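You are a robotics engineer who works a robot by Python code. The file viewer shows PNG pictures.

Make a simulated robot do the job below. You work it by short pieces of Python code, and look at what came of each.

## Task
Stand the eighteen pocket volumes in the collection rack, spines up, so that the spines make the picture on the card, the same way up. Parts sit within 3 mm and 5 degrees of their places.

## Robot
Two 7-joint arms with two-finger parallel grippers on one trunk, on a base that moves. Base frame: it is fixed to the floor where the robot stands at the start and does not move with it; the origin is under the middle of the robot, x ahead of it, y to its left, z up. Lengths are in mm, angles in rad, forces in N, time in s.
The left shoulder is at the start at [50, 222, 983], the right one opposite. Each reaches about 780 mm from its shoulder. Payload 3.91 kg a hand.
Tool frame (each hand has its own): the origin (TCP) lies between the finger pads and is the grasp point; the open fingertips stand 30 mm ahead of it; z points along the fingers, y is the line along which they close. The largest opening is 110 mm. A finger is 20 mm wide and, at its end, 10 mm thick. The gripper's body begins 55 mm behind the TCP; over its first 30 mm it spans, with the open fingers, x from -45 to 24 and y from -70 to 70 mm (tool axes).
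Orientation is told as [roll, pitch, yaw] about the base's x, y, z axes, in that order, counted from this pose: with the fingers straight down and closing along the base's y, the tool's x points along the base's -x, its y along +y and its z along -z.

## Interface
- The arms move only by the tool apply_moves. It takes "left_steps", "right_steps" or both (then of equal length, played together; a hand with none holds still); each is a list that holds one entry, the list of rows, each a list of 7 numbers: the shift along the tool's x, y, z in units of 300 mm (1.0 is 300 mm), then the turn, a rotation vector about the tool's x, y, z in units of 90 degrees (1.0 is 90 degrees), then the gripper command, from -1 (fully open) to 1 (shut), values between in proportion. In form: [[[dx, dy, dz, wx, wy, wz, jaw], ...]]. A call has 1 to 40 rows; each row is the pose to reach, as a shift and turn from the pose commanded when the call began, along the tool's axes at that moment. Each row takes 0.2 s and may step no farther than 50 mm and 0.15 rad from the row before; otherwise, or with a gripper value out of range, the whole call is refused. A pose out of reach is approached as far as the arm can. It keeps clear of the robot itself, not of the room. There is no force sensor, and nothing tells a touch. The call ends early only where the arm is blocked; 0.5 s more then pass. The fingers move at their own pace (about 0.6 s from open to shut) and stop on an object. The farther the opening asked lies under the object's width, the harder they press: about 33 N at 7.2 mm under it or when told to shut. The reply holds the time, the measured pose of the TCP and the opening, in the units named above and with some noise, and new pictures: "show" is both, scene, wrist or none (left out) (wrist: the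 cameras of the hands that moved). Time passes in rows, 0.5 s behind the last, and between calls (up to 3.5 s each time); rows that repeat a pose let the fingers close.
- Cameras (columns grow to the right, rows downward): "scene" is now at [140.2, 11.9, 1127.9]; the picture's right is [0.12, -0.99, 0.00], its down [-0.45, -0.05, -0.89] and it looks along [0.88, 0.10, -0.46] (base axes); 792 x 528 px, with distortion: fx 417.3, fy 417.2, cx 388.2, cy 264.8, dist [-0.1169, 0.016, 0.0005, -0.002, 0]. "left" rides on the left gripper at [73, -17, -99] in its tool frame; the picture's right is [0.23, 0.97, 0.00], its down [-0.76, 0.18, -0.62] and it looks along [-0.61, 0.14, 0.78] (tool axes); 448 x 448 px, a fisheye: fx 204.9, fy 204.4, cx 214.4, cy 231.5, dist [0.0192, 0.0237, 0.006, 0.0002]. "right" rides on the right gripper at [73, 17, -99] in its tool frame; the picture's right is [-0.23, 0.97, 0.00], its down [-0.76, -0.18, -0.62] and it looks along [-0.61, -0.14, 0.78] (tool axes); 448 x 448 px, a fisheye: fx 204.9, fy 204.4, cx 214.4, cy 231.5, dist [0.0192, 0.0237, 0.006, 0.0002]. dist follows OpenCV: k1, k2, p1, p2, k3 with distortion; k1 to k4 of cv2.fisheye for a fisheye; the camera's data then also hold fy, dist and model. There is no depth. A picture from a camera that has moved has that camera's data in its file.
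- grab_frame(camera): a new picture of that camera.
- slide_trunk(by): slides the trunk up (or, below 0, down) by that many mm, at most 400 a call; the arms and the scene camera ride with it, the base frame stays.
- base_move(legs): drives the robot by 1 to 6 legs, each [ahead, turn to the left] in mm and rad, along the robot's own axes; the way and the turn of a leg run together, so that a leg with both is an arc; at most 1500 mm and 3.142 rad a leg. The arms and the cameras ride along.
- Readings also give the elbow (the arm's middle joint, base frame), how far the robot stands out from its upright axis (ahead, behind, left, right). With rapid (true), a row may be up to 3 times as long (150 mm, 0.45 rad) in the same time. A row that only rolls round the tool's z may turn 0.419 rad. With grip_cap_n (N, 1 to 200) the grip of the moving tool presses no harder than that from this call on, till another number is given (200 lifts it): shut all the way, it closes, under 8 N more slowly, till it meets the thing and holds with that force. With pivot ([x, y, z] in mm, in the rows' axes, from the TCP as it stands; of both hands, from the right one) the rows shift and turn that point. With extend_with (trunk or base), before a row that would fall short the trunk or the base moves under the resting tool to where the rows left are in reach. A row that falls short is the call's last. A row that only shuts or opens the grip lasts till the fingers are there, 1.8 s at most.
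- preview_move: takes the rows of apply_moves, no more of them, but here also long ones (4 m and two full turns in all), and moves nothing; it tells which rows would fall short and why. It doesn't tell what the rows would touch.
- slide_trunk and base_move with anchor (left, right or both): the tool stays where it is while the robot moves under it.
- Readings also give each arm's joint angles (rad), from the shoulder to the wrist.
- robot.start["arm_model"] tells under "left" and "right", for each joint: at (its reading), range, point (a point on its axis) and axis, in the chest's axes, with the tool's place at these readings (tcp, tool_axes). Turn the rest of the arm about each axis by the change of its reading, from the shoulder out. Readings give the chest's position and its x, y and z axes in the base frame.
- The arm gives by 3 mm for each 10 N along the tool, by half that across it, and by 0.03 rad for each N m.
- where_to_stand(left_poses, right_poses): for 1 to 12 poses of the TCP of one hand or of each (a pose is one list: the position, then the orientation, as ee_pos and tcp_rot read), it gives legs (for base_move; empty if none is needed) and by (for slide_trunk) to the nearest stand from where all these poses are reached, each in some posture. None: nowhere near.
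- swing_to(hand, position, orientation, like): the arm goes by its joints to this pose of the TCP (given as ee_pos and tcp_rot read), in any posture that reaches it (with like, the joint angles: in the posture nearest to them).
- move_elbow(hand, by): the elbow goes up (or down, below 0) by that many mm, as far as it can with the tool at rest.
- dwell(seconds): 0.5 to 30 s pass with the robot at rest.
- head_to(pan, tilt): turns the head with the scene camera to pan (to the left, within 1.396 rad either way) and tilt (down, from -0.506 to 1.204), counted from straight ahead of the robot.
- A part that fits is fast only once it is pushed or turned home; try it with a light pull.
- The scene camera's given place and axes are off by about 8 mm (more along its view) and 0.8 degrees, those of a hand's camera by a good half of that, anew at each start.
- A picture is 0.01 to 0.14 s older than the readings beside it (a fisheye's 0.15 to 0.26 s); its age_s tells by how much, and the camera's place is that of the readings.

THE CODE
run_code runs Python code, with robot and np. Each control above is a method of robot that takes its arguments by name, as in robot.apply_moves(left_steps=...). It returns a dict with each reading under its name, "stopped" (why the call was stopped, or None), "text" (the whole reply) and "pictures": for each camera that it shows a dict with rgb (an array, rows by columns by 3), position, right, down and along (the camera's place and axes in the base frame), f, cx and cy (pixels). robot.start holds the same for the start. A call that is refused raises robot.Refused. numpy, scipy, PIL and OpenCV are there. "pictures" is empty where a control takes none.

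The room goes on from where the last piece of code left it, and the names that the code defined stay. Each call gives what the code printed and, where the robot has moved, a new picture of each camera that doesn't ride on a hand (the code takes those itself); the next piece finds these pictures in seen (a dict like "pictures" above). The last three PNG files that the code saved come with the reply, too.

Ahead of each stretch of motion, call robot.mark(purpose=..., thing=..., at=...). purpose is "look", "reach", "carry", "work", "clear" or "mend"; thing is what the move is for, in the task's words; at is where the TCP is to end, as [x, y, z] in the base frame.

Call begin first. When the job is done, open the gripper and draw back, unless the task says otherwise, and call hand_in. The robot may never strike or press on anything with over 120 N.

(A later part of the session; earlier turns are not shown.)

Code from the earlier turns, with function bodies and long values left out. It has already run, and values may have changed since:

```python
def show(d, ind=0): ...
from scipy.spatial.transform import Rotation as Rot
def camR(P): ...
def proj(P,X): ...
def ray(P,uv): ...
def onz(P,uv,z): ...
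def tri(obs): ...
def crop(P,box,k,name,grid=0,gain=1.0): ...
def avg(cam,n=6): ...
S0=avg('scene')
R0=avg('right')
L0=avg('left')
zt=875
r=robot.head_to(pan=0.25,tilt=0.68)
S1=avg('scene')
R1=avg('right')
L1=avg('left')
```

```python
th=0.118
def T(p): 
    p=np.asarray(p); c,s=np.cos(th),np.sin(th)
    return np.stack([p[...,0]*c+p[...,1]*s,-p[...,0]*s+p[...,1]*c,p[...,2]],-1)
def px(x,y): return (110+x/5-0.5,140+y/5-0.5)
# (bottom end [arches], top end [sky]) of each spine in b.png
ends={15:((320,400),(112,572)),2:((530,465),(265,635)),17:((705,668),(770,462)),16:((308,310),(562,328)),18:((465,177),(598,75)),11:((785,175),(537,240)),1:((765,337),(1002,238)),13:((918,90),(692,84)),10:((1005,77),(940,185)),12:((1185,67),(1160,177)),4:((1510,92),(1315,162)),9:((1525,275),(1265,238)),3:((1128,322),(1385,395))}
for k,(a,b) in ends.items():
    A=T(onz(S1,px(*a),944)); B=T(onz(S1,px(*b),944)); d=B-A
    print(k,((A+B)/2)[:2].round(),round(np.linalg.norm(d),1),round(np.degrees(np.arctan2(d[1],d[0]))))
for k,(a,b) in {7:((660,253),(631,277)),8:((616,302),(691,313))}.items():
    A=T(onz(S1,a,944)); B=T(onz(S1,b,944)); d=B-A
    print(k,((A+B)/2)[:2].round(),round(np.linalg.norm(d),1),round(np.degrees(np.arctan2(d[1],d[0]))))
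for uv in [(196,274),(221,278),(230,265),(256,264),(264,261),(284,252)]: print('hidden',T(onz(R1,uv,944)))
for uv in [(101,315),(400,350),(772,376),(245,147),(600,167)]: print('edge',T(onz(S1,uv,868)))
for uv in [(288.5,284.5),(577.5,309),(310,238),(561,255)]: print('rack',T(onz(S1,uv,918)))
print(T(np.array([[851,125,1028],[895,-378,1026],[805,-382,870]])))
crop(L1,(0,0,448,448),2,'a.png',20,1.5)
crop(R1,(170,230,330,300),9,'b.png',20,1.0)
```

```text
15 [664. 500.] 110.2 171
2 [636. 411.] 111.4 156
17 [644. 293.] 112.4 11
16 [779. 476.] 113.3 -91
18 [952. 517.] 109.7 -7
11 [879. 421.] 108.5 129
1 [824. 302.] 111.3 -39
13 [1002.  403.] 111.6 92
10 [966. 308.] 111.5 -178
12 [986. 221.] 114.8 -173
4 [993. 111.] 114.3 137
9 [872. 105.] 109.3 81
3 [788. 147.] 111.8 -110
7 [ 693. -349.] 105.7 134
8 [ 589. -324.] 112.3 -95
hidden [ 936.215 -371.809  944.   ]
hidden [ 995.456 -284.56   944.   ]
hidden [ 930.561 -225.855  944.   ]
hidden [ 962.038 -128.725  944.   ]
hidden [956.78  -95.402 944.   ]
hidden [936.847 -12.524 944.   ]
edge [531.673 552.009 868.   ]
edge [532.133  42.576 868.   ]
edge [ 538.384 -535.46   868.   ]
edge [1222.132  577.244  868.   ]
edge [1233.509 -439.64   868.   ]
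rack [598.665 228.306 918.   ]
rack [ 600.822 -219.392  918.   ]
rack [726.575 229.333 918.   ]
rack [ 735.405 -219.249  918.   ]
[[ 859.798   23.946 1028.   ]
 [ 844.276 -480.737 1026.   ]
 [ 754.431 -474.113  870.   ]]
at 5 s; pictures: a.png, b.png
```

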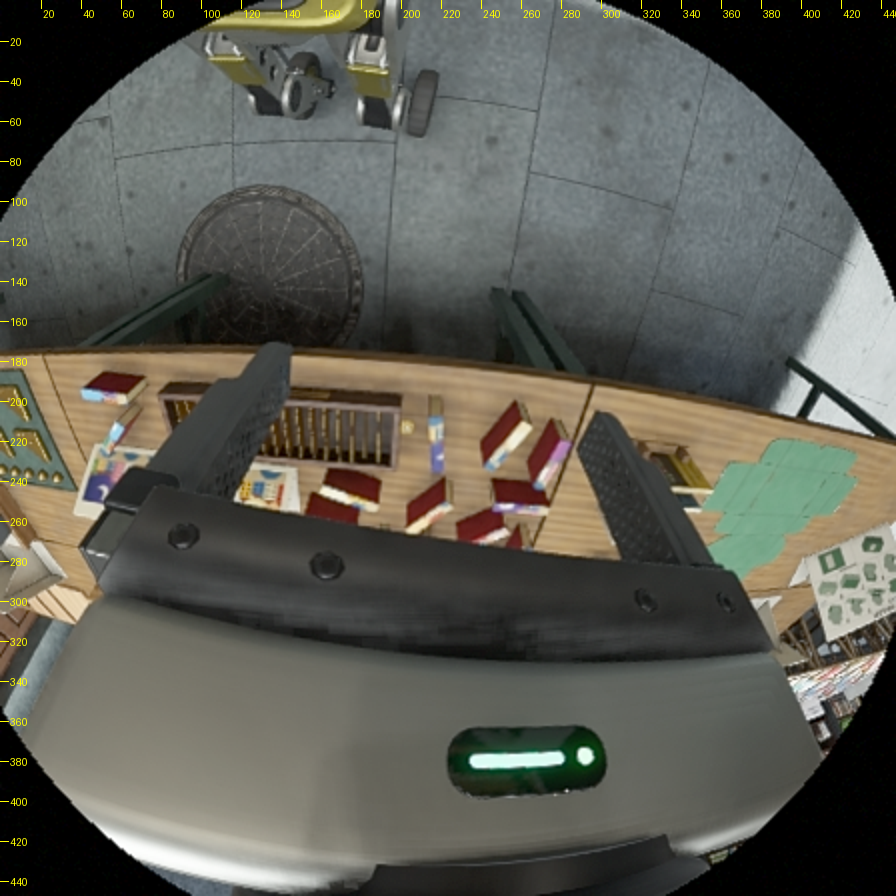

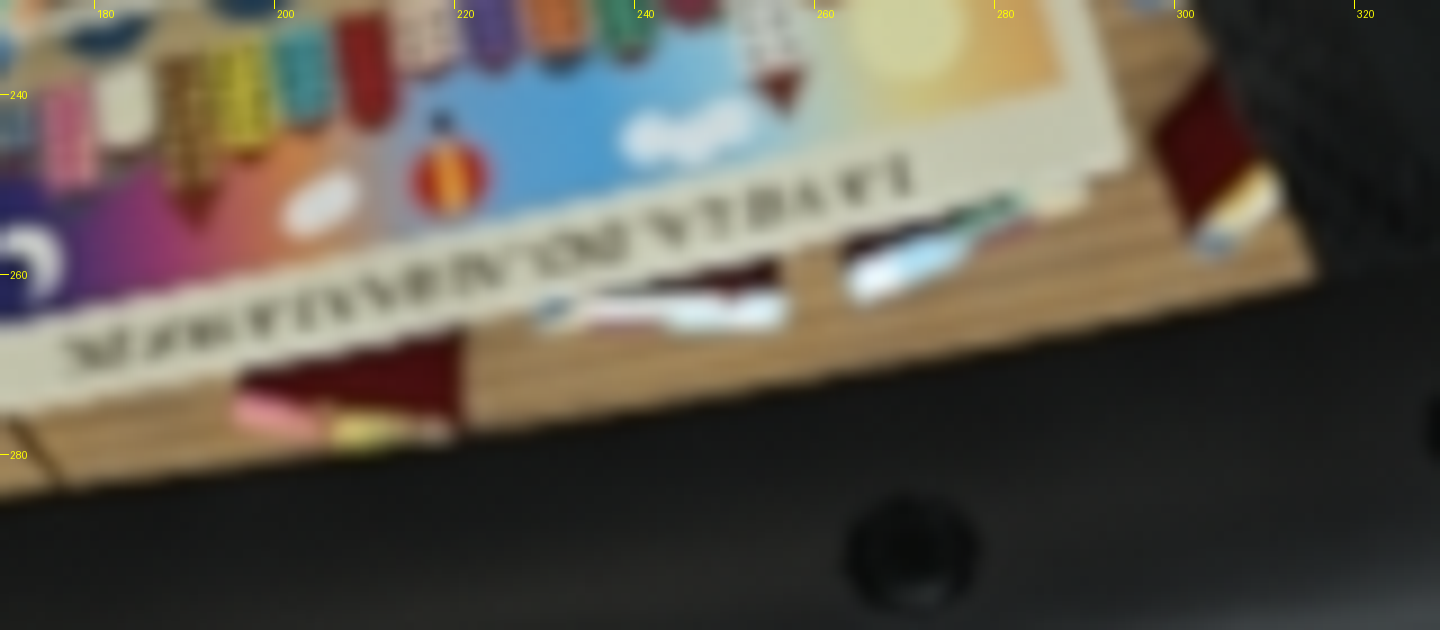

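```python
crop(L1,(80,0,240,80),9,'a.png',10,1.5)
crop(R1,(120,0,300,80),8,'b.png',10,1.5)
print(L1['position'],R1['position'])
```

```text
[ 216.1  264.2 1473.6] [ 360.3  -39.3 1476.6]
at 5 s; pictures: a.png, b.png
```

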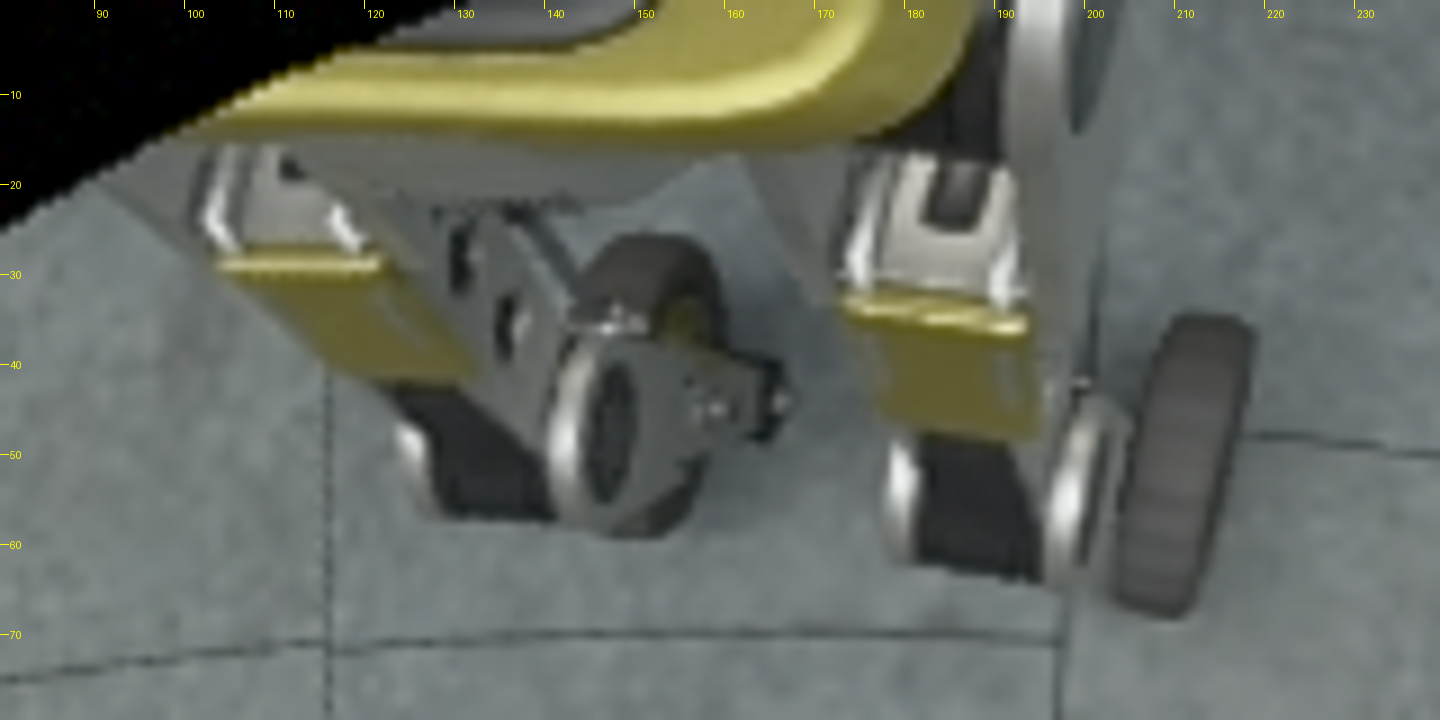

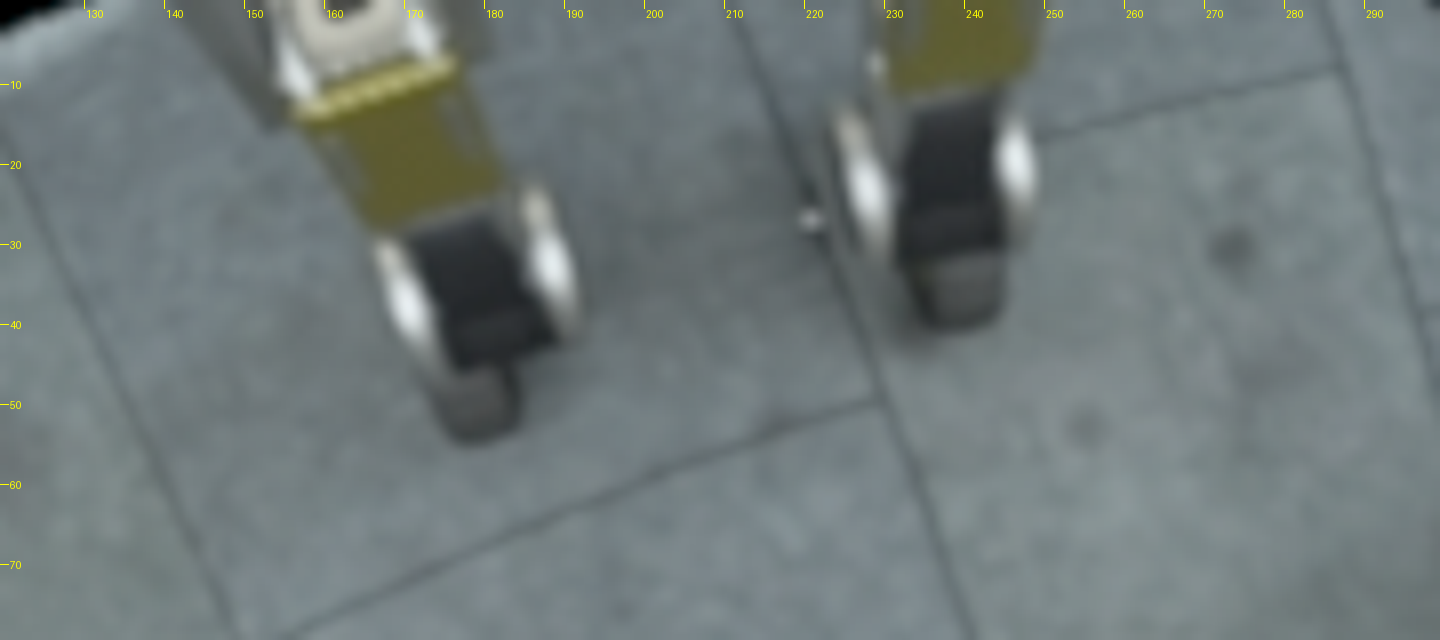

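```python
print('thigh',tri([(L1,np.array((112.5,28.5))),(R1,np.array((166,10)))]))
print('knee',tri([(L1,np.array((134,57))),(R1,np.array((182,44)))]))
for uv in [(135,15),(135,22),(125,14),(150,16),(175,14)]:
    v=ray(L1,uv); p=np.array(L1['position'])
    print(uv,[ (p+v*(y-p[1])/v[1]).round() for y in (-20,0,20,60,100)])
AM=robot.start['arm_model']
def rodr(a,t):
    K=np.array([[0,-a[2],a[1]],[a[2],0,-a[0]],[-a[1],a[0],0]]); return np.eye(3)+np.sin(t)*K+(1-np.cos(t))*K@K
ARM={}
for h in ('left','right'):
    m=AM[h]; ax=np.array(m['axis']); ax/=np.linalg.norm(ax,axis=1)[:,None]
    ARM[h]=dict(at=np.array(m['at']),rng=np.array(m['range']),pt=np.array(m['point']),ax=ax,tcp=np.array(m['tcp']),R=np.array(m['tool_axes']).T)
def fk(h,q,full=False):
    m=ARM[h]; Rr=np.eye(3); t=np.zeros(3); pts=[]; axs=[]
    for i in range(7):
        pts.append(Rr@m['pt'][i]+t); axs.append(Rr@m['ax'][i])
        Ri=rodr(m['ax'][i],q[i]-m['at'][i]); ti=m['pt'][i]-Ri@m['pt'][i]
        t=Rr@ti+t; Rr=Rr@Ri
    p=Rr@m['tcp']+t; Rt=Rr@m['R']
    return (p,Rt,np.array(pts),np.array(axs)) if full else (p,Rt)
R0tool=np.diag([-1.,1,-1])
def rpy2R(r): return Rot.from_euler('xyz',r).as_matrix()@R0tool
def R2rpy(M): return Rot.from_matrix(M@R0tool.T).as_euler('xyz')
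def ik(h,p,Rt,q0,it=60):
    m=ARM[h]; q=np.array(q0,float); lo=m['rng'][:,0]+.03; hi=m['rng'][:,1]-.03
    for _ in range(it):
        pp,RR,pts,axs=fk(h,q,True)
        e=np.r_[(p-pp)/300,Rot.from_matrix(Rt@RR.T).as_rotvec()]
        if np.linalg.norm(e)<3e-4: break
        J=np.vstack([np.cross(axs,pp-pts).T/300,axs.T])
        free=np.ones(7,bool)
        for k in range(3):
            Jf=J*free; dq=Jf.T@np.linalg.solve(Jf@Jf.T+2e-3*np.eye(6),e)
            bad=((q+dq<lo)&(q<=lo+1e-6))|((q+dq>hi)&(q>=hi-1e-6))
            if not (bad&free).any(): break
            free&=~bad
        s=min(1,0.3/(np.abs(dq).max()+1e-9)); q=np.clip(q+dq*s,lo,hi)
    pp,RR=fk(h,q)
    return q,np.linalg.norm(p-pp),np.linalg.norm(Rot.from_matrix(Rt@RR.T).as_rotvec())
for h in ('left','right'):
    q=ARM[h]['at'].copy(); best=0
    for e in np.linspace(0.035,1.2,8):
        q[3]=e; p,Rt,pts,axs=fk(h,q,True); print(h,round(e,2),np.linalg.norm(pts[5]-pts[1]).round(1),end='; ')
    print()
print(fk('left',r['left_joint angles']),r['left_ee_pos'],fk('right',r['right_joint angles']),r['right_ee_pos'])
```

```text
thigh (array([  44.345, -120.886,  720.72 ]), [array([0.1, 0.3]), array([-0.2, -0.3])])
knee (array([ 114.193, -120.787,  486.289]), [array([0.1, 0.2]), array([-0.2, -0.2])])
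(135, 15) [array([ 16., -20., 790.]), array([ 30.,   0., 838.]), array([ 44.,  20., 886.]), array([ 72.,  60., 983.]), array([ 100.,  100., 1079.])]
(135, 22) [array([ 35., -20., 781.]), array([ 47.,   0., 830.]), array([ 60.,  20., 879.]), array([ 86.,  60., 976.]), array([ 111.,  100., 1074.])]
(125, 14) [array([ 34., -20., 859.]), array([ 47.,   0., 902.]), array([ 60.,  20., 946.]), array([  85.,   60., 1032.]), array([ 111.,  100., 1119.])]
(150, 16) [array([-23., -20., 657.]), array([ -7.,   0., 715.]), array([ 10.,  20., 772.]), array([ 44.,  60., 887.]), array([  78.,  100., 1002.])]
(175, 14) [array([-151.,  -20.,  303.]), array([-125.,    0.,  385.]), array([-100.,   20.,  468.]), array([-48.,  60., 632.]), array([  4., 100., 797.])]
left 0.04 586.2; left 0.2 586.6; left 0.37 583.0; left 0.53 575.4; left 0.7 563.8; left 0.87 548.2; left 1.03 528.9; left 1.2 505.9; 
right 0.04 586.3; right 0.2 586.7; right 0.37 583.1; right 0.53 575.5; right 0.7 563.8; right 0.87 548.3; right 1.03 528.9; right 1.2 506.0; 
(array([289.36 , 281.148, 144.883]), array([[-1.   , -0.   , -0.001],
       [-0.   ,  1.   , -0.001],
       [ 0.001, -0.001, -1.   ]])) [289.9, 280.8, 1376.7] (array([433.244, -56.782, 147.423]), array([[-1., -0.,  0.],
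       [-0.,  1., -0.],
       [-0., -0., -1.]])) [433.1, -57.1, 1377.5]
at 5 s; pictures: none, as the robot has not moved
```

```python
def Rz(a): return rodr(np.array([0,0,1.]),a)
def toolR(yaw,tilt=0.,lean=0.): return Rz(yaw)@R0tool@rodr(np.array([0,1.,0]),tilt)@rodr(np.array([1.,0,0]),lean)
def mkrow(p0,R0_,p,Rt,jaw):
    return list(map(float,np.r_[R0_.T@(np.array(p)-p0)/300,Rot.from_matrix(R0_.T@Rt).as_rotvec()/(np.pi/2),jaw]))
cur={'left':(np.array([289.4,281.1,1376.]),toolR(0)),'right':(np.array([433.2,-56.8,1377.5]),toolR(0.002))}
def prev(h,poses):
    rows=[mkrow(*cur[h],p,Rt,-1) for p,Rt in poses]
    return robot.preview_move(**{h+'_steps':[rows]})
import time
t=time.time()
x=prev('left',[((255,200,1060),toolR(0)),((255,0,1060),toolR(0)),((255,-240,1060),toolR(0)),((255,-240,965),toolR(0))])
print(time.time()-t); show(x)
x=prev('left',[((300,200,1060),toolR(0)),((300,0,1060),toolR(0)),((300,-240,1060),toolR(0)),((300,-240,965),toolR(0))])
print(x['text'])
```

```text
0.7269985675811768
stopped None
text left hand would fall short: row 1, 2, 3, 4 (row 1: joint 4 at its end (1 is at the shoulder); short by 52.0 mm and 0.0 rad; no clear posture reaches the last pose from here; it does with the tool turned by [-0.262, 0.0, 0.0] rad about the base axes; with extend_with the robot looks for a place from which the rows are in reach)
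left hand would fall short row 1, 2, 3, 4 (row 1: joint 4 at its end (1 is at the shoulder); short by 52.0 mm and 0.0 rad; no clear posture reaches the last pose from here; it does with the tool turned by [-0.262, 0.0, 0.0] rad about the base axes; with extend_with the robot looks for a place from which the rows are in reach)
pictures:
left hand would fall short: row 2, 3, 4 (row 2: joint 1, 2 at its end (1 is at the shoulder); short by 93.0 mm and 0.0 rad; no clear posture reaches the last pose from here; it does with the tool turned by [-0.262, 0.0, 0.0] rad about the base axes; with extend_with the robot looks for a place from which the rows are in reach)
at 5 s; pictures: scene
```

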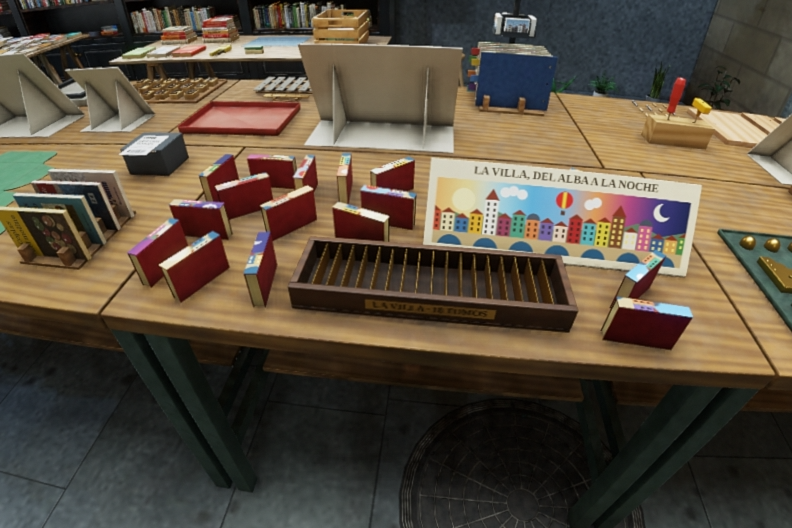

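```python
def rodv(a,t):
    t=np.asarray(t)[...,None,None]; K=np.array([[0,-a[2],a[1]],[a[2],0,-a[0]],[-a[1],a[0],0]])
    return np.eye(3)+np.sin(t)*K+(1-np.cos(t))*(K@K)
def sp1(a,u,v):
    u=u-(u@a)[...,None]*a; v=v-(v@a)[...,None]*a
    return np.arctan2(np.cross(u,v)@a,(u*v).sum(-1))
def dec3(a1,a2,a3,M):
    # M=R1 R2 R3, two branches
    v=M@a3; c=a1@a2
    al=(c*(a2@a3)-v@a1)/(c*c-1); be=(c*(v@a1)-a2@a3)/(c*c-1)
    n=np.cross(a1,a2); g2=(1-al**2-be**2-2*al*be*c)/(n@n); out=[]
    for s in (1,-1):
        z=al[...,None]*a1+be[...,None]*a2+(s*np.sqrt(np.maximum(g2,0)))[...,None]*n
        t2=sp1(a2,np.broadcast_to(a3,z.shape),z); t1=sp1(a1,z,v)
        R12=rodv(a1,t1)@rodv(a2,t2); R3=np.swapaxes(R12,-1,-2)@M
        t3=sp1(a3,np.broadcast_to(a2,z.shape),R3@a2)
        out.append(np.stack([t1,t2,t3],-1))
    return out
for h in ARM:
    m=ARM[h]; S_=m['pt'][1]; W=m['pt'][5]; E=m['pt'][3]
    qs=np.linspace(0.16,2.513,400); Ws=E+rodv(m['ax'][3],qs-m['at'][3])@(W-E)
    m['q4s']=qs; m['ds']=np.linalg.norm(Ws-S_,axis=1); m['wt']=m['R'].T@(W-m['tcp'])
    print(h,m['ds'][[0,-1]],m['wt'])
PSI=np.linspace(-np.pi,np.pi,72,endpoint=False)
def wrapto(q,rng):
    mid=rng.mean(1); return (q-mid+np.pi)%(2*np.pi)-np.pi+mid
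def ikall(h,p,Rt,psi=PSI):
    m=ARM[h]; S_=m['pt'][1]; W0=m['pt'][5]; E=m['pt'][3]; ax=m['ax']
    W=np.asarray(p)+Rt@m['wt']; d=np.linalg.norm(W-S_)
    if d>m['ds'][0] or d<m['ds'][-1]: return np.zeros((0,7)),np.zeros(0),np.zeros((0,3))
    q4=np.interp(d,m['ds'][::-1],m['q4s'][::-1]); R4=rodr(ax[3],q4-m['at'][3])
    w=E+R4@(W0-E)-S_; w/=np.linalg.norm(w); n=(W-S_)/d
    e=E-S_; e=e-(e@w)*w; e/=np.linalg.norm(e)
    up=np.array([0,0,1.])-n[2]*n; up/=np.linalg.norm(up)
    Ra=np.array([n,up,np.cross(n,up)]).T@np.array([w,e,np.cross(w,e)])
    Rs=rodv(n,psi)@Ra; Rw=np.swapaxes(Rs@R4,-1,-2)@(Rt@m['R'].T)
    A=dec3(ax[0],ax[1],ax[2],Rs); B=dec3(ax[4],ax[5],ax[6],Rw); el=S_+Rs@(E-S_)
    Q=np.concatenate([np.c_[a,np.full(len(psi),q4-m['at'][3]),b] for a in A for b in B])+m['at']
    Q=wrapto(Q,m['rng']); mar=np.minimum(Q-m['rng'][:,0],m['rng'][:,1]-Q); mar[:,3]=9
    return Q,mar.min(1),np.tile(el,(4,1))
Q,mar,el=ikall('left',ARM['left']['tcp'],ARM['left']['R']); i=mar.argmax(); print(Q[i],mar[i],fk('left',Q[i]))
def wsmap(h,z,yaw,tilt=0,lean=0):
    print(h,'z rel',z,'yaw',yaw,'tilt',tilt)
    ys=range(500,-301,-50); print('     '+''.join('%5d'%y for y in ys))
    for x in range(650,199,-50):
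        s=''
        for y in ys:
            Q,mar,el=ikall(h,(x,y if h=='left' else -y,z),toolR(yaw,tilt,lean))
            s+='    .' if len(mar)==0 or mar.max()<0 else '%5d'%(100*mar.max())
        print('%4d '%x+s)
for z in (-270,-170,-50):
    wsmap('left',z,0)
wsmap('left',-270,np.pi); wsmap('left',-170,np.pi)
```

```text
left [586.91  219.279] [   0.076   -0.014 -190.   ]
right [587.01  219.206] [  -0.038    0.005 -190.   ]
[ 0.076  2.436  0.542  1.711  2.575 -1.864  0.524] 0.12983563961968692 (array([289.199, 280.978, 143.089]), array([[-1.   ,  0.001, -0.   ],
       [ 0.001,  1.   , -0.001],
       [ 0.   , -0.001, -1.   ]]))
left z rel -270 yaw 0 tilt 0
       500  450  400  350  300  250  200  150  100   50    0  -50 -100 -150 -200 -250 -300
 650     .    .    .    .    .    .    .    .    .    .    .    .    .    .    .    .    .
 600     .    .   63   65   66   67   67   62   49   29    .    .    .    .    .    .    .
 550    65   67   69   69   68   68   68   68   67   55   39   17    .    .    .    .    .
 500    69   67   67   67   68   68   68   68   67   66   52   36   15    .    .    .    .
 450    67   68   68   69   69   69   69   69   69   68   60   45   27    6    .    .    .
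 400    68   69   69   69   69   69   69   70   69   69   63   50   33   14    .    .    .
 350    77   66   62   62   63   64   65   67   68   70   65   51   35   18    .    .    .
 300    81   82   83   66   62   62   62   62   65   67   64   50   34   18    0    .    .
 250    67   70   76   81   63    .    .   61   62   64   61   47   31   15    .    .    .
 200    55   53   58    .    .    .    .    .    .   61   54   40   26   10    .    .    .
left z rel -170 yaw 0 tilt 0
       500  450  400  350  300  250  200  150  100   50    0  -50 -100 -150 -200 -250 -300
 650     .    .    .    .    .    .    .    .    .    .    .    .    .    .    .    .    .
 600     .    .   50   51   53   54   54   55   50   35    .    .    .    .    .    .    .
 550    54   51   53   54   55   55   59   60   59   55   41   21    .    .    .    .    .
 500    51   50   51   53   57   58   58   60   63   62   52   37   17    .    .    .    .
 450    48   49   52   53   54   56   61   60   63   65   59   45   28    8    .    .    .
 400    62   59   55   47   54   55   58   62   62   67   64   50   33   15    .    .    .
 350    67   68   66   63   50   56   56   64   63   69   66   51   35   18    .    .    .
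 300    63   63   64   65   65   49   57   65   64   71   65   50   34   17    0    .    .
 250    55   56   60   65    .    .    .    .   68   73   62   46   30   14    .    .    .
 200    55   44   48    .    .    .    .    .    .   72   55   39   23    8    .    .    .
left z rel -50 yaw 0 tilt 0
       500  450  400  350  300  250  200  150  100   50    0  -50 -100 -150 -200 -250 -300
 650     .    .    .    .    .    .    .    .    .    .    .    .    .    .    .    .    .
 600     .    .    .   32   34   35   37   36   33    .    .    .    .    .    .    .    .
 550     .   40   37   36   40   42   42   45   45   44   31    3    .    .    .    .    .
 500    47   41   35   36   42   42   47   47   51   51   46   31    9    .    .    .    .
 450    47   42   40   37   39   44   46   51   54   54   53   41   24    2    .    .    .
 400    46   45   46   44   41   42   48   54   55   58   59   47   31   12    .    .    .
 350    45   47   48   48   45   43   48   54   59   61   64   51   34   17    .    .    .
 300    46   45   45   47   48   45   44   51   57   62   65   52   35   18    0    .    .
 250    41   40   43   45   46   49   45   51   58   64   63   50   33   17    0    .    .
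 200    38   31   33   38   45    .    .    .   58   64   63   47   30   14    .    .    .
left z rel -270 yaw 3.141592653589793 tilt 0
       500  450  400  350  300  250  200  150  100   50    0  -50 -100 -150 -200 -250 -300
 650     .    .    .    .    .    .    .    .    .    .    .    .    .    .    .    .    .
 600     .    .   63   65   66   67   67   62   49   29    .    .    .    .    .    .    .
 550    65   67   69   69   68   68   68   68   67   55   39   17    .    .    .    .    .
 500    69   67   67   67   68   68   68   68   67   66   52   35   15    .    .    .    .
 450    67   68   68   69   69   69   69   69   69   68   60   45   27    6    .    .    .
 400    68   69   69   69   69   69   69   70   69   69   63   50   33   14    .    .    .
 350    76   66   62   62   63   64   65   67   68   70   65   51   35   18    .    .    .
 300    81   82   83   66   62   62   62   62   65   67   64   50   34   18    0    .    .
 250    67   70   76   81   63    .    .   61   62   64   61   47   31   15    .    .    .
 200    55   53   58    .    .    .    .    .    .   61   54   40   26   10    .    .    .
left z rel -170 yaw 3.141592653589793 tilt 0
       500  450  400  350  300  250  200  150  100   50    0  -50 -100 -150 -200 -250 -300
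 650     .    .    .    .    .    .    .    .    .    .    .    .    .    .    .    .    .
 600     .    .   50   51   53   54   54   55   50   34    .    .    .    .    .    .    .
 550    54   51   53   54   55   55   59   60   59   55   41   20    .    .    .    .    .
 500    51   50   51   53   57   58   58   60   63   62   52   37   17    .    .    .    .
 450    48   49   52   53   54   56   60   60   63   65   59   45   28    8    .    .    .
 400    62   59   55   47   54   55   58   62   62   67   64   50   33   15    .    .    .
 350    67   68   66   63   50   56   56   64   63   69   66   51   35   18    .    .    .
 300    63   63   64   65   65   49   57   65   64   71   65   50   34   17    0    .    .
 250    55   56   60   65    .    .    .    .   68   73   63   46   30   14    .    .    .
 200    55   44   48    .    .    .    .    .    .   72   55   39   23    8    .    .    .
at 5 s; pictures: none, as the robot has not moved
```

```python
BK={15:(664,500,171),2:(636,411,156),17:(644,293,11),16:(779,476,-91),18:(950,517,-7),11:(879,421,129),1:(824,302,-39),13:(998,403,92),10:(964,308,-178),12:(984,221,-173),4:(990,111,137),9:(872,105,81),3:(788,147,-110),7:(693,-349,134),8:(589,-324,-95),14:(965,-328,-124),5:(946,-177,72),6:(947,-54,-76)}
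# table of joint margin over wrist position (left arm, std branch), fingers down
gx=np.arange(150,661,15); gy=np.arange(-260,760,15); TAB={}
for z in (-270,-165):
    A=np.zeros((len(gx),len(gy)))
    for i,x in enumerate(gx):
        for j,y in enumerate(gy):
            Q,mar,el=ikall('left',(x,y,z),toolR(0),PSI[::2])
            if len(Q)==0: A[i,j]=-0.3; continue
            ok=Q[:,1]<1.45
            m6=np.minimum(Q-ARM['left']['rng'][:,0],ARM['left']['rng'][:,1]-Q)[:,[0,1,2,4,5]].min(1)
            A[i,j]=m6[ok].max() if ok.any() else -0.3
    TAB[z]=A
from scipy.interpolate import RegularGridInterpolator as RGI
FI={z:RGI((gx,gy),TAB[z],bounds_error=False,fill_value=-.3) for z in TAB}
tilts=np.radians([0,-8,8,-15,15])
def score(st,h,k):
    u0,v0,ph=st; u,v,a=BK[k]; a=np.radians(a); c,s=np.cos(ph),np.sin(ph)
    sc=np.full(len(tilts),1.)
    for (uu,vv,aa) in ((u,v,a),(665,4+(9.5-k)*24,0)):
        wu=uu+190*np.sin(tilts)*np.cos(aa)-u0; wv=vv+190*np.sin(tilts)*np.sin(aa)-v0
        x=wu*c+wv*s; y=-wu*s+wv*c
        if h=='right': y=-y
        for z in TAB:
            d=np.sqrt((x-50)**2+(y-222)**2+(z+190)**2)
            mm=FI[z](np.c_[x,y]); mm=np.where(d>560,np.maximum(mm,np.where(y>50,.4,mm)),mm)
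            sc=np.minimum.reduce([sc,mm/.3,(585-d)/35,(d-222)/40,np.where(np.abs(y)<170,(x-240)/50,1)])
    sc=sc-np.abs(tilts)*0.8; i=sc.argmax(); return sc[i],round(np.degrees(tilts[i]))
res=[]
for u0 in range(300,411,15):
  for v0 in range(-60,121,20):
    for ph in np.radians([-30,-24,-18,-12,-6,0,6,12,18]):
        if u0+70*np.cos(ph)+200*abs(np.sin(ph))>490: continue
        s={k:max(score((u0,v0,ph),h,k)+(h[0],) for h in (('left',) if BK[k][1]>200 else ('right',) if BK[k][1]<-150 else ('left','right'))) for k in BK}
        res.append(((u0,v0,round(np.degrees(ph))),s))
def top(keys,n=4):
    for st,s in sorted(res,key=lambda t:-min(t[1][k][0] for k in keys)-0.3*np.mean([t[1][k][0] for k in keys]))[:n]:
        print(st,' '.join('%d%s:%.2f/%d'%(k,s[k][2],s[k][0],s[k][1]) for k in sorted(s)))
print('all');top(list(BK)); print('left');top([k for k in BK if k not in(5,6,14)]); print('hid');top([5,6,14],2)
```

```text
all
(390, 20, -6) 1l:0.59/15 2l:0.23/8 3l:0.79/15 4l:0.79/15 5r:0.76/8 6r:0.68/8 7r:0.89/8 8r:0.20/15 9l:0.89/8 10l:0.89/8 11l:0.89/8 12l:0.89/8 13l:0.53/0 14r:0.74/15 15l:0.92/0 16l:0.66/0 17l:0.25/15 18l:0.12/0
(375, 20, -6) 1l:0.79/15 2l:0.57/8 3l:0.79/15 4l:0.89/8 5r:0.78/0 6r:0.37/0 7r:0.89/8 8r:0.47/15 9l:0.98/0 10l:1.00/0 11l:1.00/0 12l:1.00/0 13l:0.19/-8 14r:0.34/15 15l:0.96/0 16l:0.70/0 17l:0.27/15 18l:0.11/0
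(375, 0, -6) 1l:0.79/15 2l:0.74/15 3l:0.79/15 4l:0.79/15 5r:0.64/0 6l:0.35/0 7r:0.89/8 8r:0.15/15 9l:0.93/0 10l:0.98/0 11l:1.00/0 12l:1.00/0 13l:0.04/-8 14r:0.49/15 15l:1.00/0 16l:0.92/0 17l:0.34/15 18l:0.21/-8
(375, 40, -6) 1l:0.79/15 2l:0.21/8 3l:0.89/8 4l:0.89/8 5r:0.82/0 6r:0.52/0 7r:0.92/0 8r:0.68/15 9l:1.00/0 10l:1.00/0 11l:1.00/0 12l:1.00/0 13l:0.32/-8 14r:0.16/15 15l:0.74/0 16l:0.47/0 17l:0.02/8 18l:-0.10/0
left
(360, 20, -12) 1l:0.77/15 2l:0.38/8 3l:0.79/15 4l:0.79/15 5r:0.01/-8 6l:0.37/0 7r:0.98/0 8r:0.84/0 9l:1.00/0 10l:1.00/0 11l:1.00/0 12l:1.00/0 13l:0.36/-15 14r:-0.70/15 15l:1.00/0 16l:1.00/0 17l:0.50/15 18l:0.41/-8
(330, 80, -18) 1l:0.79/15 2l:0.31/0 3l:0.89/8 4l:0.87/8 5r:-1.54/-15 6l:0.22/-15 7r:1.00/0 8r:1.00/0 9l:1.00/0 10l:1.00/0 11l:1.00/0 12l:1.00/0 13l:0.39/-8 14r:-2.68/15 15l:1.00/0 16l:0.93/0 17l:0.41/15 18l:0.31/0
(330, 60, -18) 1l:0.79/15 2l:0.24/0 3l:0.89/8 4l:0.89/8 5r:-1.48/-15 6l:0.24/-15 7r:1.00/0 8r:1.00/0 9l:1.00/0 10l:1.00/0 11l:1.00/0 12l:1.00/0 13l:0.28/-15 14r:-2.50/15 15l:1.00/0 16l:1.00/0 17l:0.53/15 18l:0.43/-8
(360, 40, -12) 1l:0.79/15 2l:0.25/8 3l:0.79/15 4l:0.89/8 5r:0.01/-8 6l:0.34/-8 7r:1.00/0 8r:0.86/0 9l:1.00/0 10l:1.00/0 11l:1.00/0 12l:1.00/0 13l:0.48/-15 14r:-0.86/15 15l:1.00/0 16l:0.91/0 17l:0.36/15 18l:0.34/0
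hid
(330, -60, 18) 1l:1.00/0 2l:1.00/0 3r:1.00/0 4l:-2.08/15 5r:1.00/0 6r:1.00/0 7r:0.89/-8 8r:-1.21/15 9r:0.89/-8 10l:-1.41/15 11l:-1.17/15 12l:-1.59/15 13l:-4.07/-15 14r:1.00/0 15l:0.38/0 16l:0.10/0 17l:-0.18/0 18l:-3.38/-15
(345, -40, 12) 1l:1.00/0 2l:1.00/0 3l:1.00/0 4l:-1.01/15 5r:1.00/0 6r:1.00/0 7r:0.81/0 8r:-1.13/8 9l:1.00/0 10l:-0.21/15 11l:0.08/15 12l:-0.45/15 13l:-2.85/-15 14r:1.00/0 15l:0.55/0 16l:0.28/0 17l:-0.00/0 18l:-2.13/-15
at 5 s; pictures: none, as the robot has not moved
```

```python
import itertools
keys=sorted(BK); SC=np.array([[s[k][0] for k in keys] for st,s in res]); ST=np.array([st for st,s in res])
best=[]
for i in range(len(res)):
    M=np.maximum(SC[i],SC); v=M.min(1)+0.5*M.mean(1)
    same=(ST[:,0]==ST[i,0])&(ST[:,1]==ST[i,1]); v2=np.where(same,v,-9)
    best.append((v.max(),i,v.argmax(),v2.max(),v2.argmax()))
def pp(i,j):
    print(ST[i],ST[j],' '.join('%d%s%s:%.2f/%d'%((k,'A',res[i][1][k][2])+res[i][1][k][:2] if res[i][1][k][0]>=res[j][1][k][0] else (k,'B',res[j][1][k][2])+res[j][1][k][:2]) for k in keys))
for b in sorted(best,key=lambda b:-b[0])[:6:2]: pp(b[1],b[2])
for b in sorted(best,key=lambda b:-b[3])[:8:2]: pp(b[1],b[4])
for p,yaw in [((344,-152,960),.21),((344,-152,1065),.21),((344,-152,1065),.21-np.pi),((344,-175,1065),.21),((304,36,1065),.21),((304,36,960),.21),((280,100,1065),.21),((250,0,1065),.21)]:
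    x=prev('left',[(p,toolR(yaw))]); print(p,round(yaw,2),x['text'])
```

```text
[315 120 -30] [375 -60   6] 1Bl:1.00/0 2Bl:1.00/0 3Bl:1.00/0 4Al:0.89/8 5Br:0.70/0 6Br:0.95/0 7Ar:0.89/-8 8Ar:1.00/0 9Al:1.00/0 10Al:1.00/0 11Al:1.00/0 12Al:1.00/0 13Al:1.00/0 14Br:0.89/8 15Bl:0.89/8 16Al:1.00/0 17Bl:0.59/0 18Al:0.81/0
[315 100 -30] [375 -60   6] 1Bl:1.00/0 2Bl:1.00/0 3Bl:1.00/0 4Al:0.82/8 5Br:0.70/0 6Br:0.95/0 7Br:0.80/0 8Ar:0.92/0 9Al:1.00/0 10Al:1.00/0 11Al:1.00/0 12Al:1.00/0 13Al:0.95/0 14Br:0.89/8 15Bl:0.89/8 16Al:1.00/0 17Bl:0.59/0 18Al:1.00/0
[360  40 -18] [375 -60   6] 1Bl:1.00/0 2Bl:1.00/0 3Bl:1.00/0 4Al:0.72/15 5Br:0.70/0 6Br:0.95/0 7Ar:0.85/0 8Ar:1.00/0 9Al:1.00/0 10Al:1.00/0 11Al:1.00/0 12Al:1.00/0 13Al:0.89/0 14Br:0.89/8 15Al:0.89/-8 16Al:1.00/0 17Bl:0.59/0 18Al:0.78/0
[345  20 -18] [345  20  12] 1Bl:1.00/0 2Bl:1.00/0 3Br:1.00/0 4Al:0.79/15 5Br:1.00/0 6Br:1.00/0 7Br:1.00/0 8Ar:0.94/0 9Al:1.00/0 10Al:1.00/0 11Al:1.00/0 12Al:1.00/0 13Al:0.46/-15 14Br:0.89/8 15Al:1.00/0 16Al:1.00/0 17Al:0.44/15 18Al:0.68/-15
[345  20  18] [345  20 -18] 1Al:1.00/0 2Al:1.00/0 3Ar:1.00/0 4Bl:0.79/15 5Ar:1.00/0 6Ar:1.00/0 7Ar:1.00/0 8Br:0.94/0 9Ar:1.00/0 10Bl:1.00/0 11Bl:1.00/0 12Bl:1.00/0 13Bl:0.46/-15 14Ar:0.79/15 15Bl:1.00/0 16Bl:1.00/0 17Bl:0.44/15 18Bl:0.68/-15
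[330  20  12] [330  20 -24] 1Al:1.00/0 2Al:1.00/0 3Ar:1.00/0 4Bl:0.69/15 5Ar:1.00/0 6Ar:1.00/0 7Ar:1.00/0 8Br:0.53/0 9Ar:1.00/0 10Bl:1.00/0 11Bl:1.00/0 12Bl:1.00/0 13Bl:0.49/-15 14Ar:0.79/15 15Bl:0.79/-15 16Bl:1.00/0 17Bl:0.46/15 18Bl:0.79/-15
[345  20   6] [345  20 -18] 1Al:1.00/0 2Al:0.89/-8 3Ar:1.00/0 4Bl:0.79/15 5Ar:1.00/0 6Ar:0.90/0 7Ar:0.79/0 8Br:0.94/0 9Al:1.00/0 10Bl:1.00/0 11Al:1.00/0 12Bl:1.00/0 13Bl:0.46/-15 14Ar:0.69/15 15Bl:1.00/0 16Bl:1.00/0 17Bl:0.44/15 18Bl:0.68/-15
(344, -152, 960) 0.21 left hand would fall short: row 1 (row 1: joint 2 at its end (1 is at the shoulder); short by 328.0 mm and 0.105 rad; another posture of the arm reaches the last pose; with extend_with the robot looks for a place from which the rows are in reach)
(344, -152, 1065) 0.21 left hand would fall short: row 1 (row 1: joint 2 at its end (1 is at the shoulder); short by 297.0 mm and 0.122 rad; another posture of the arm reaches the last pose; with extend_with the robot looks for a place from which the rows are in reach)
(344, -152, 1065) -2.93 left hand would fall short: row 1 (row 1: joint 2, 7 at its end (1 is at the shoulder); short by 296.0 mm and 1.606 rad; another posture of the arm reaches the last pose; with extend_with the robot looks for a place from which the rows are in reach)
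(344, -175, 1065) 0.21 left hand would fall short: row 1 (row 1: joint 2 at its end (1 is at the shoulder); short by 321.0 mm and 0.122 rad; another posture of the arm reaches the last pose; with extend_with the robot looks for a place from which the rows are in reach)
(304, 36, 1065) 0.21 left hand would fall short: row 1 (row 1: joint 1, 2 at its end (1 is at the shoulder); short by 73.0 mm and 0.052 rad; another posture of the arm reaches the last pose; with extend_with the robot looks for a place from which the rows are in reach)
(304, 36, 960) 0.21 left hand would fall short: row 1 (row 1: joint 1, 2 at its end (1 is at the shoulder); short by 113.0 mm and 0.035 rad; another posture of the arm reaches the last pose; with extend_with the robot looks for a place from which the rows are in reach)
(280, 100, 1065) 0.21 every row is in reach
(250, 0, 1065) 0.21 left hand would fall short: row 1 (row 1: joint 2 at its end (1 is at the shoulder); short by 121.0 mm and 0.07 rad; another posture of the arm reaches the last pose; with extend_with the robot looks for a place from which the rows are in reach)
at 5 s; pictures: scene
```

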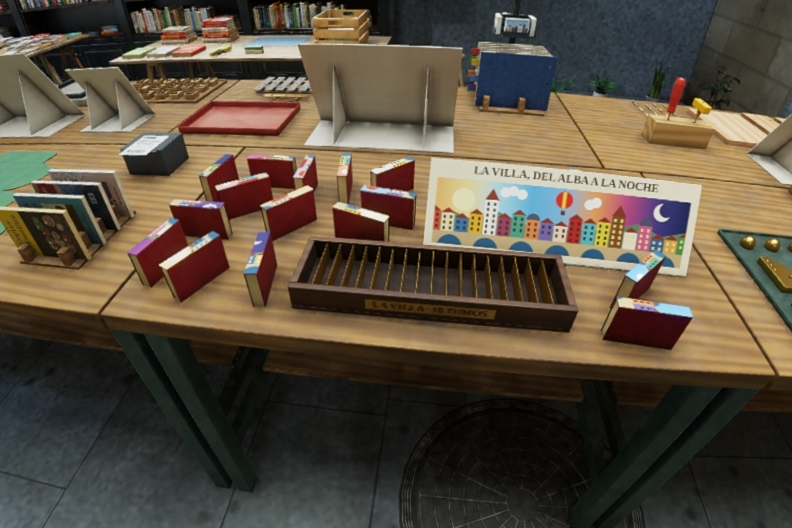

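```python
robot.mark(purpose='reach',thing='pocket volumes on the table',at=[773,142,1377])
r=robot.base_move(legs=[[354,0.325]]); print(r['text'])
r=robot.head_to(pan=-0.1,tilt=1.0); print(r['text'])
S2=avg('scene'); R2=avg('right'); L2=avg('left')
crop(S2,(0,0,792,528),2,'a.png',50)
crop(R2,(0,0,448,340),3,'b.png',20)
crop(L2,(0,0,448,340),3,'c.png',20)
```

```text
clock: 7.6
left_ee_pos: [536.0, 412.2, 1375.6]
left_tcp_rot: [0.0, -0.001, 0.318]
left_gripper_width: 110.0
left_joint angles: [-0.072, 2.307, 0.801, 1.703, -0.66, 1.969, -2.468]
left_elbow: [287.5, 492.6, 1439.3]
right_ee_pos: [776.8, 136.7, 1379.6]
right_tcp_rot: [0.0, -0.001, 0.319]
right_gripper_width: 109.9
right_joint angles: [2.328, 0.161, -1.642, 0.969, -0.949, 2.018, -2.218]
right_elbow: [678.1, -99.1, 1435.8]
trunk travel left (down, up): [-473.0, 9.0]
robot x, y, heading: [349.5, 56.3, 0.318]
stands out: [481.0, 293.0, 507.0, 315.0]
chest position: [348.5, 55.6, 1230.0]
chest axes: [[0.9499, 0.3127, 0.0001], [-0.3127, 0.9499, 0.0001], [0.0, -0.0001, 1.0]]
head pan, tilt: [0.25, 0.681]
clock: 8.8
left_ee_pos: [536.2, 412.3, 1375.5]
left_tcp_rot: [0.0, -0.001, 0.318]
left_gripper_width: 110.0
left_joint angles: [-0.072, 2.307, 0.801, 1.703, -0.66, 1.969, -2.468]
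left_elbow: [287.5, 492.6, 1439.3]
right_ee_pos: [777.1, 136.9, 1379.5]
right_tcp_rot: [0.0, -0.001, 0.319]
right_gripper_width: 109.9
right_joint angles: [2.327, 0.161, -1.642, 0.969, -0.949, 2.018, -2.218]
right_elbow: [680.0, -100.0, 1434.2]
trunk travel left (down, up): [-473.0, 9.0]
robot x, y, heading: [349.6, 56.3, 0.318]
stands out: [481.0, 293.0, 507.0, 315.0]
chest position: [348.7, 55.7, 1230.0]
chest axes: [[0.9498, 0.3127, 0.0], [-0.3127, 0.9498, 0.0], [0.0, 0.0, 1.0]]
head pan, tilt: [-0.098, 1.0]
at 9 s; pictures: scene, a.png, b.png, c.png
```

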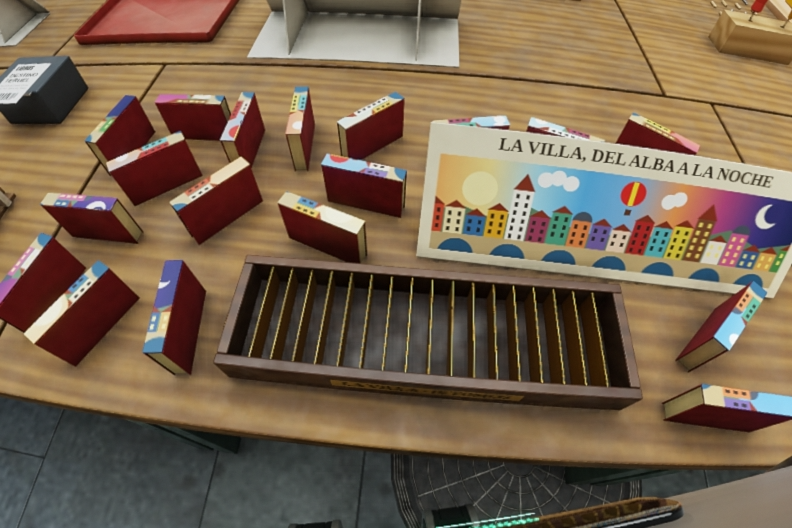

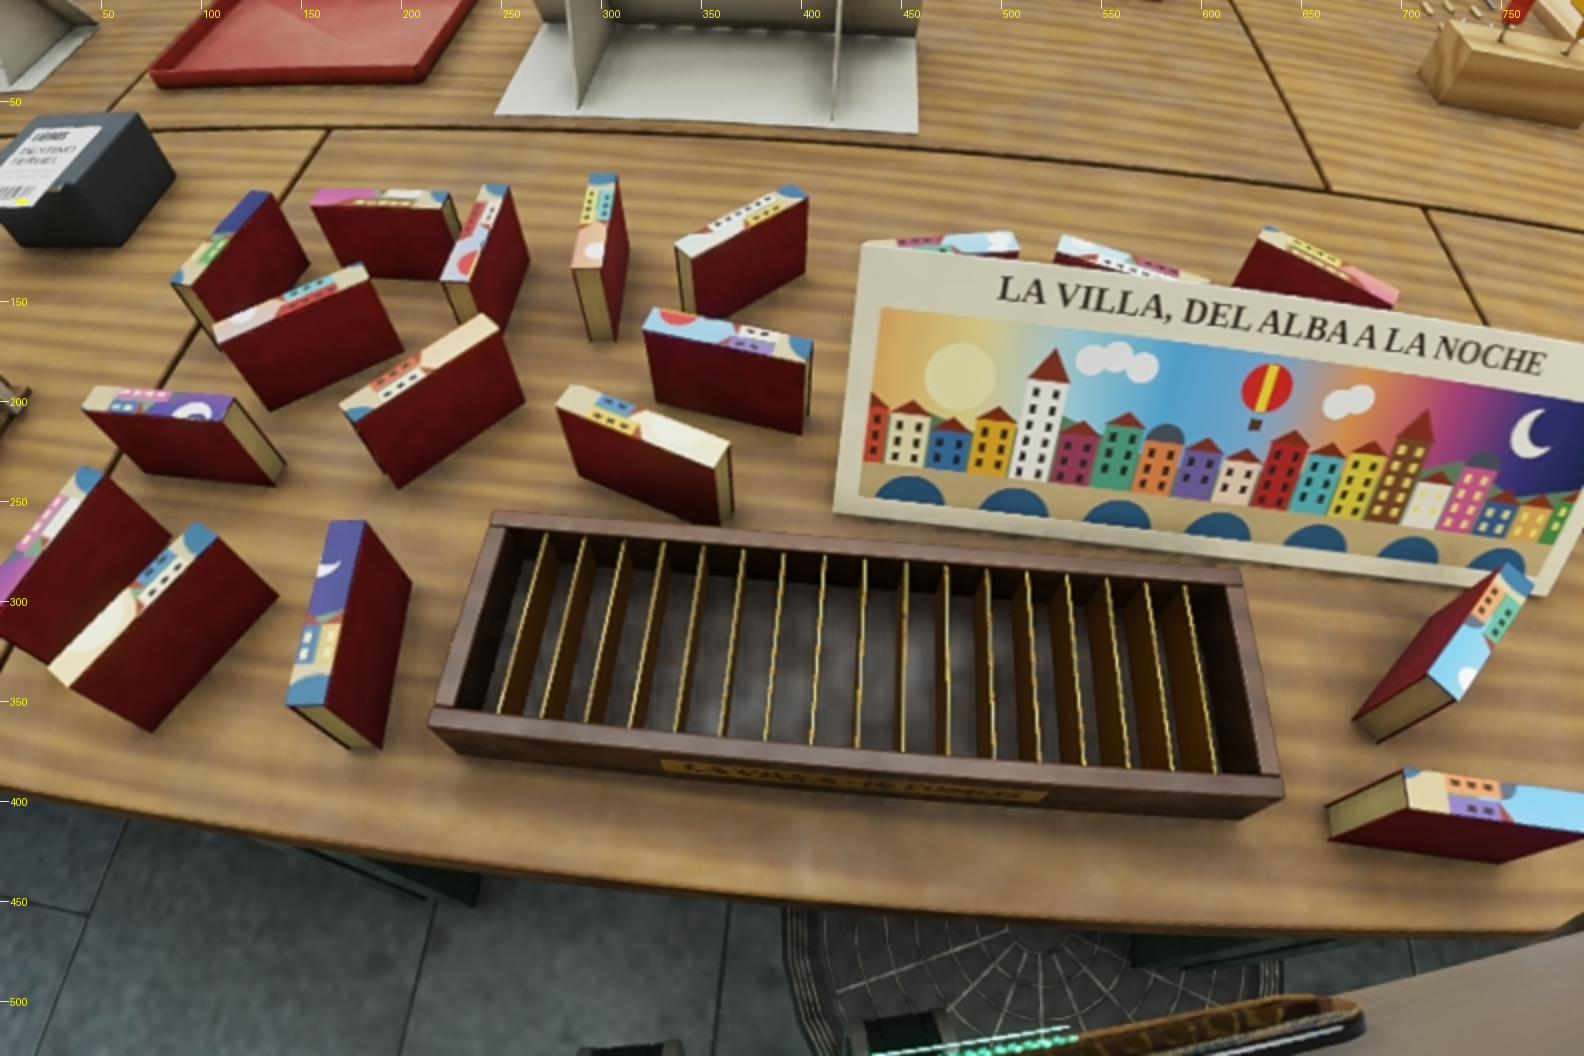

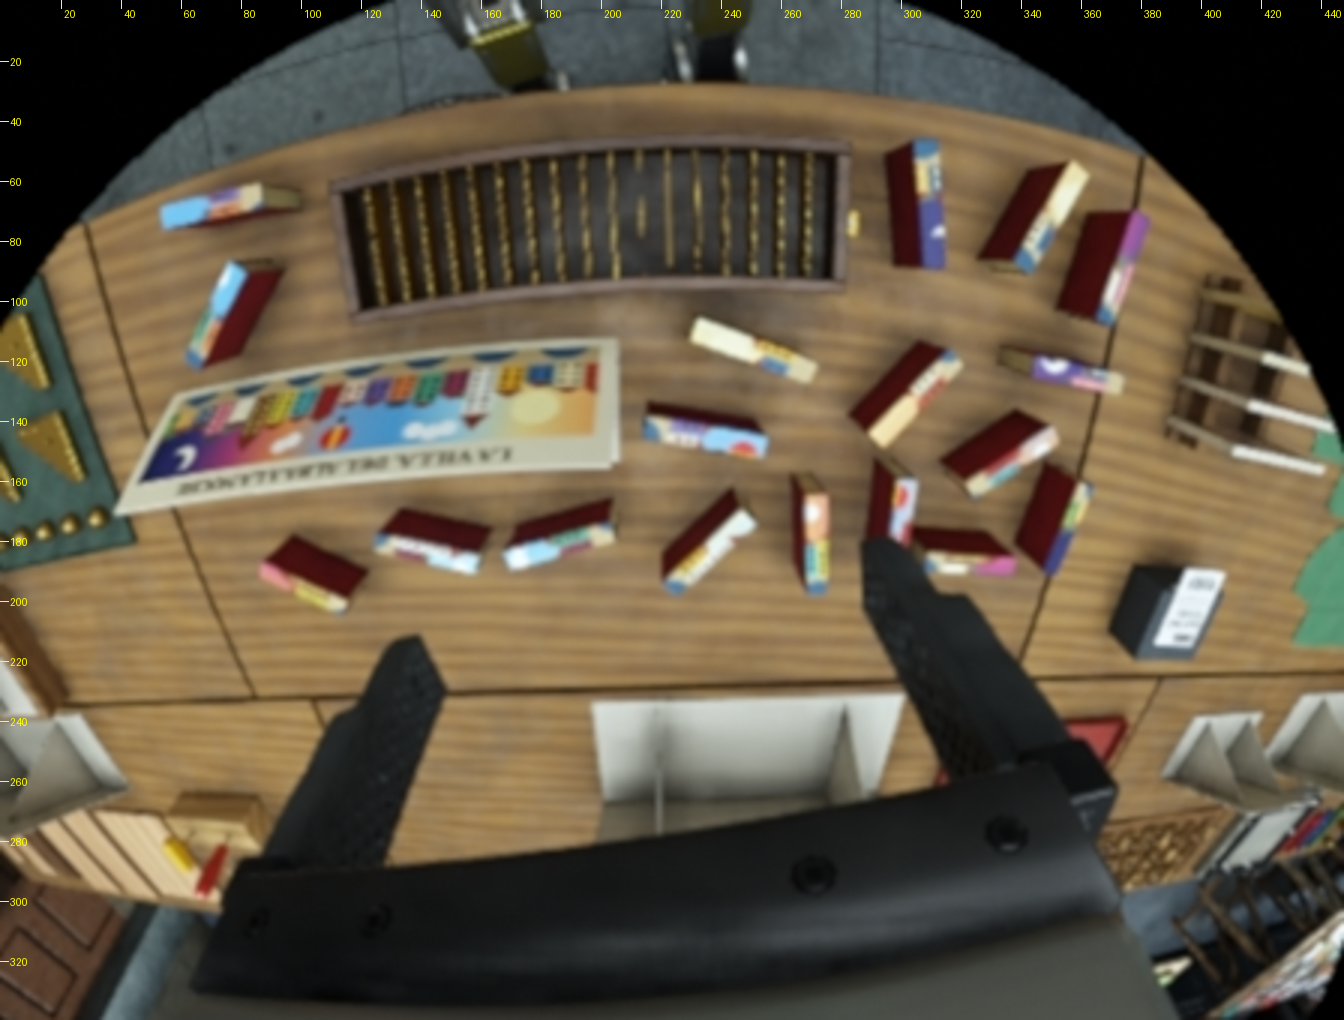

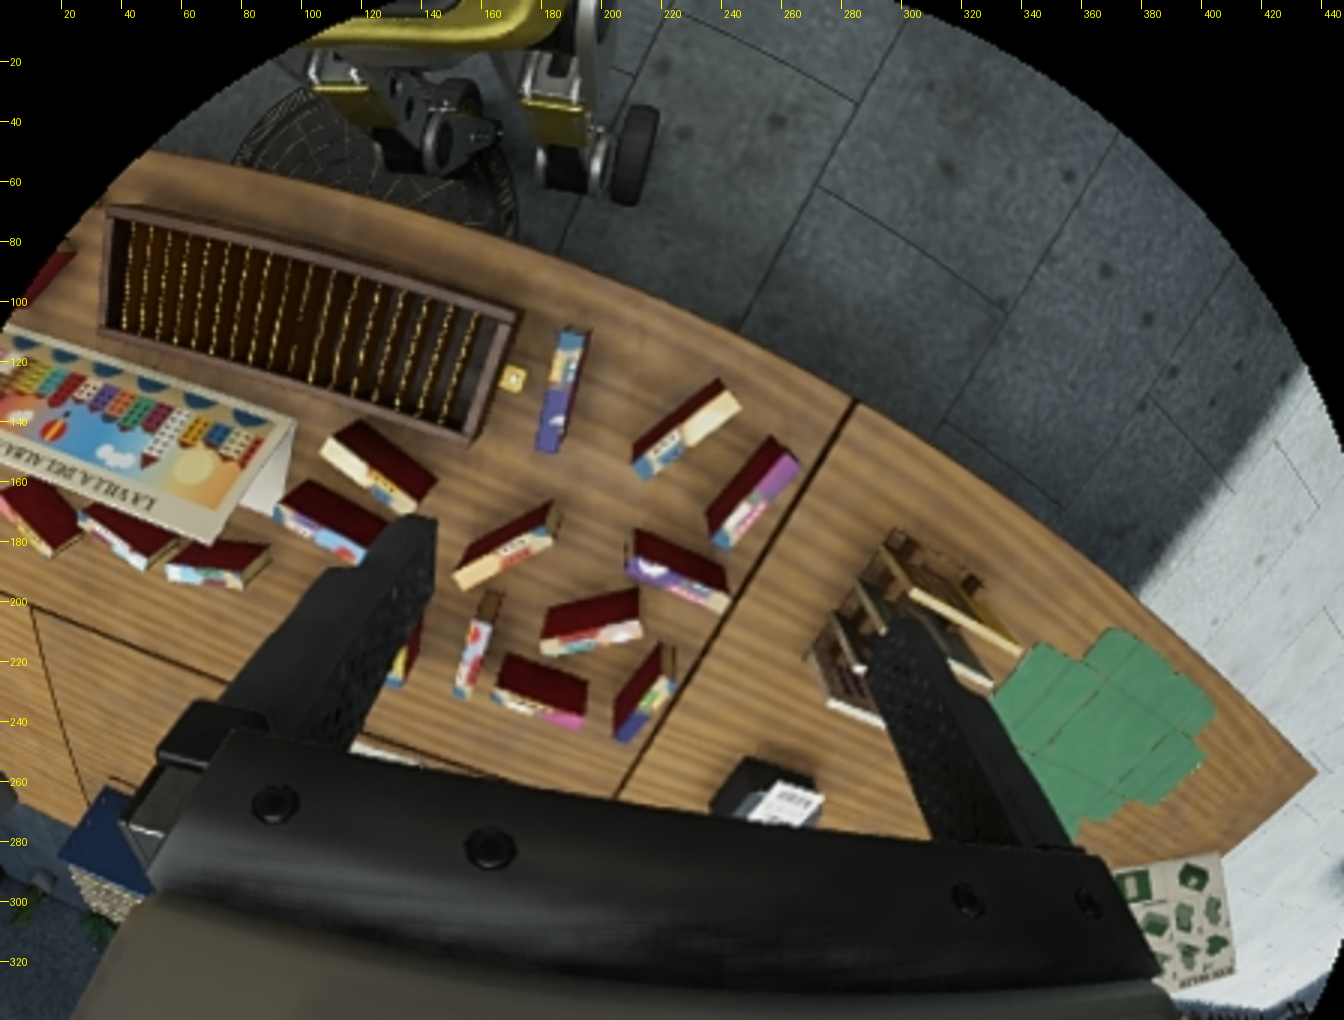

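```python
S2=avg('scene',12)
crop(S2,(200,240,440,400),6,'a.png',10,1.4)
crop(S2,(420,260,660,420),6,'b.png',10,1.4)
crop(S2,(130,140,420,385),5,'c.png',10,1.2)
```

```text
at 9 s; pictures: a.png, b.png, c.png
```

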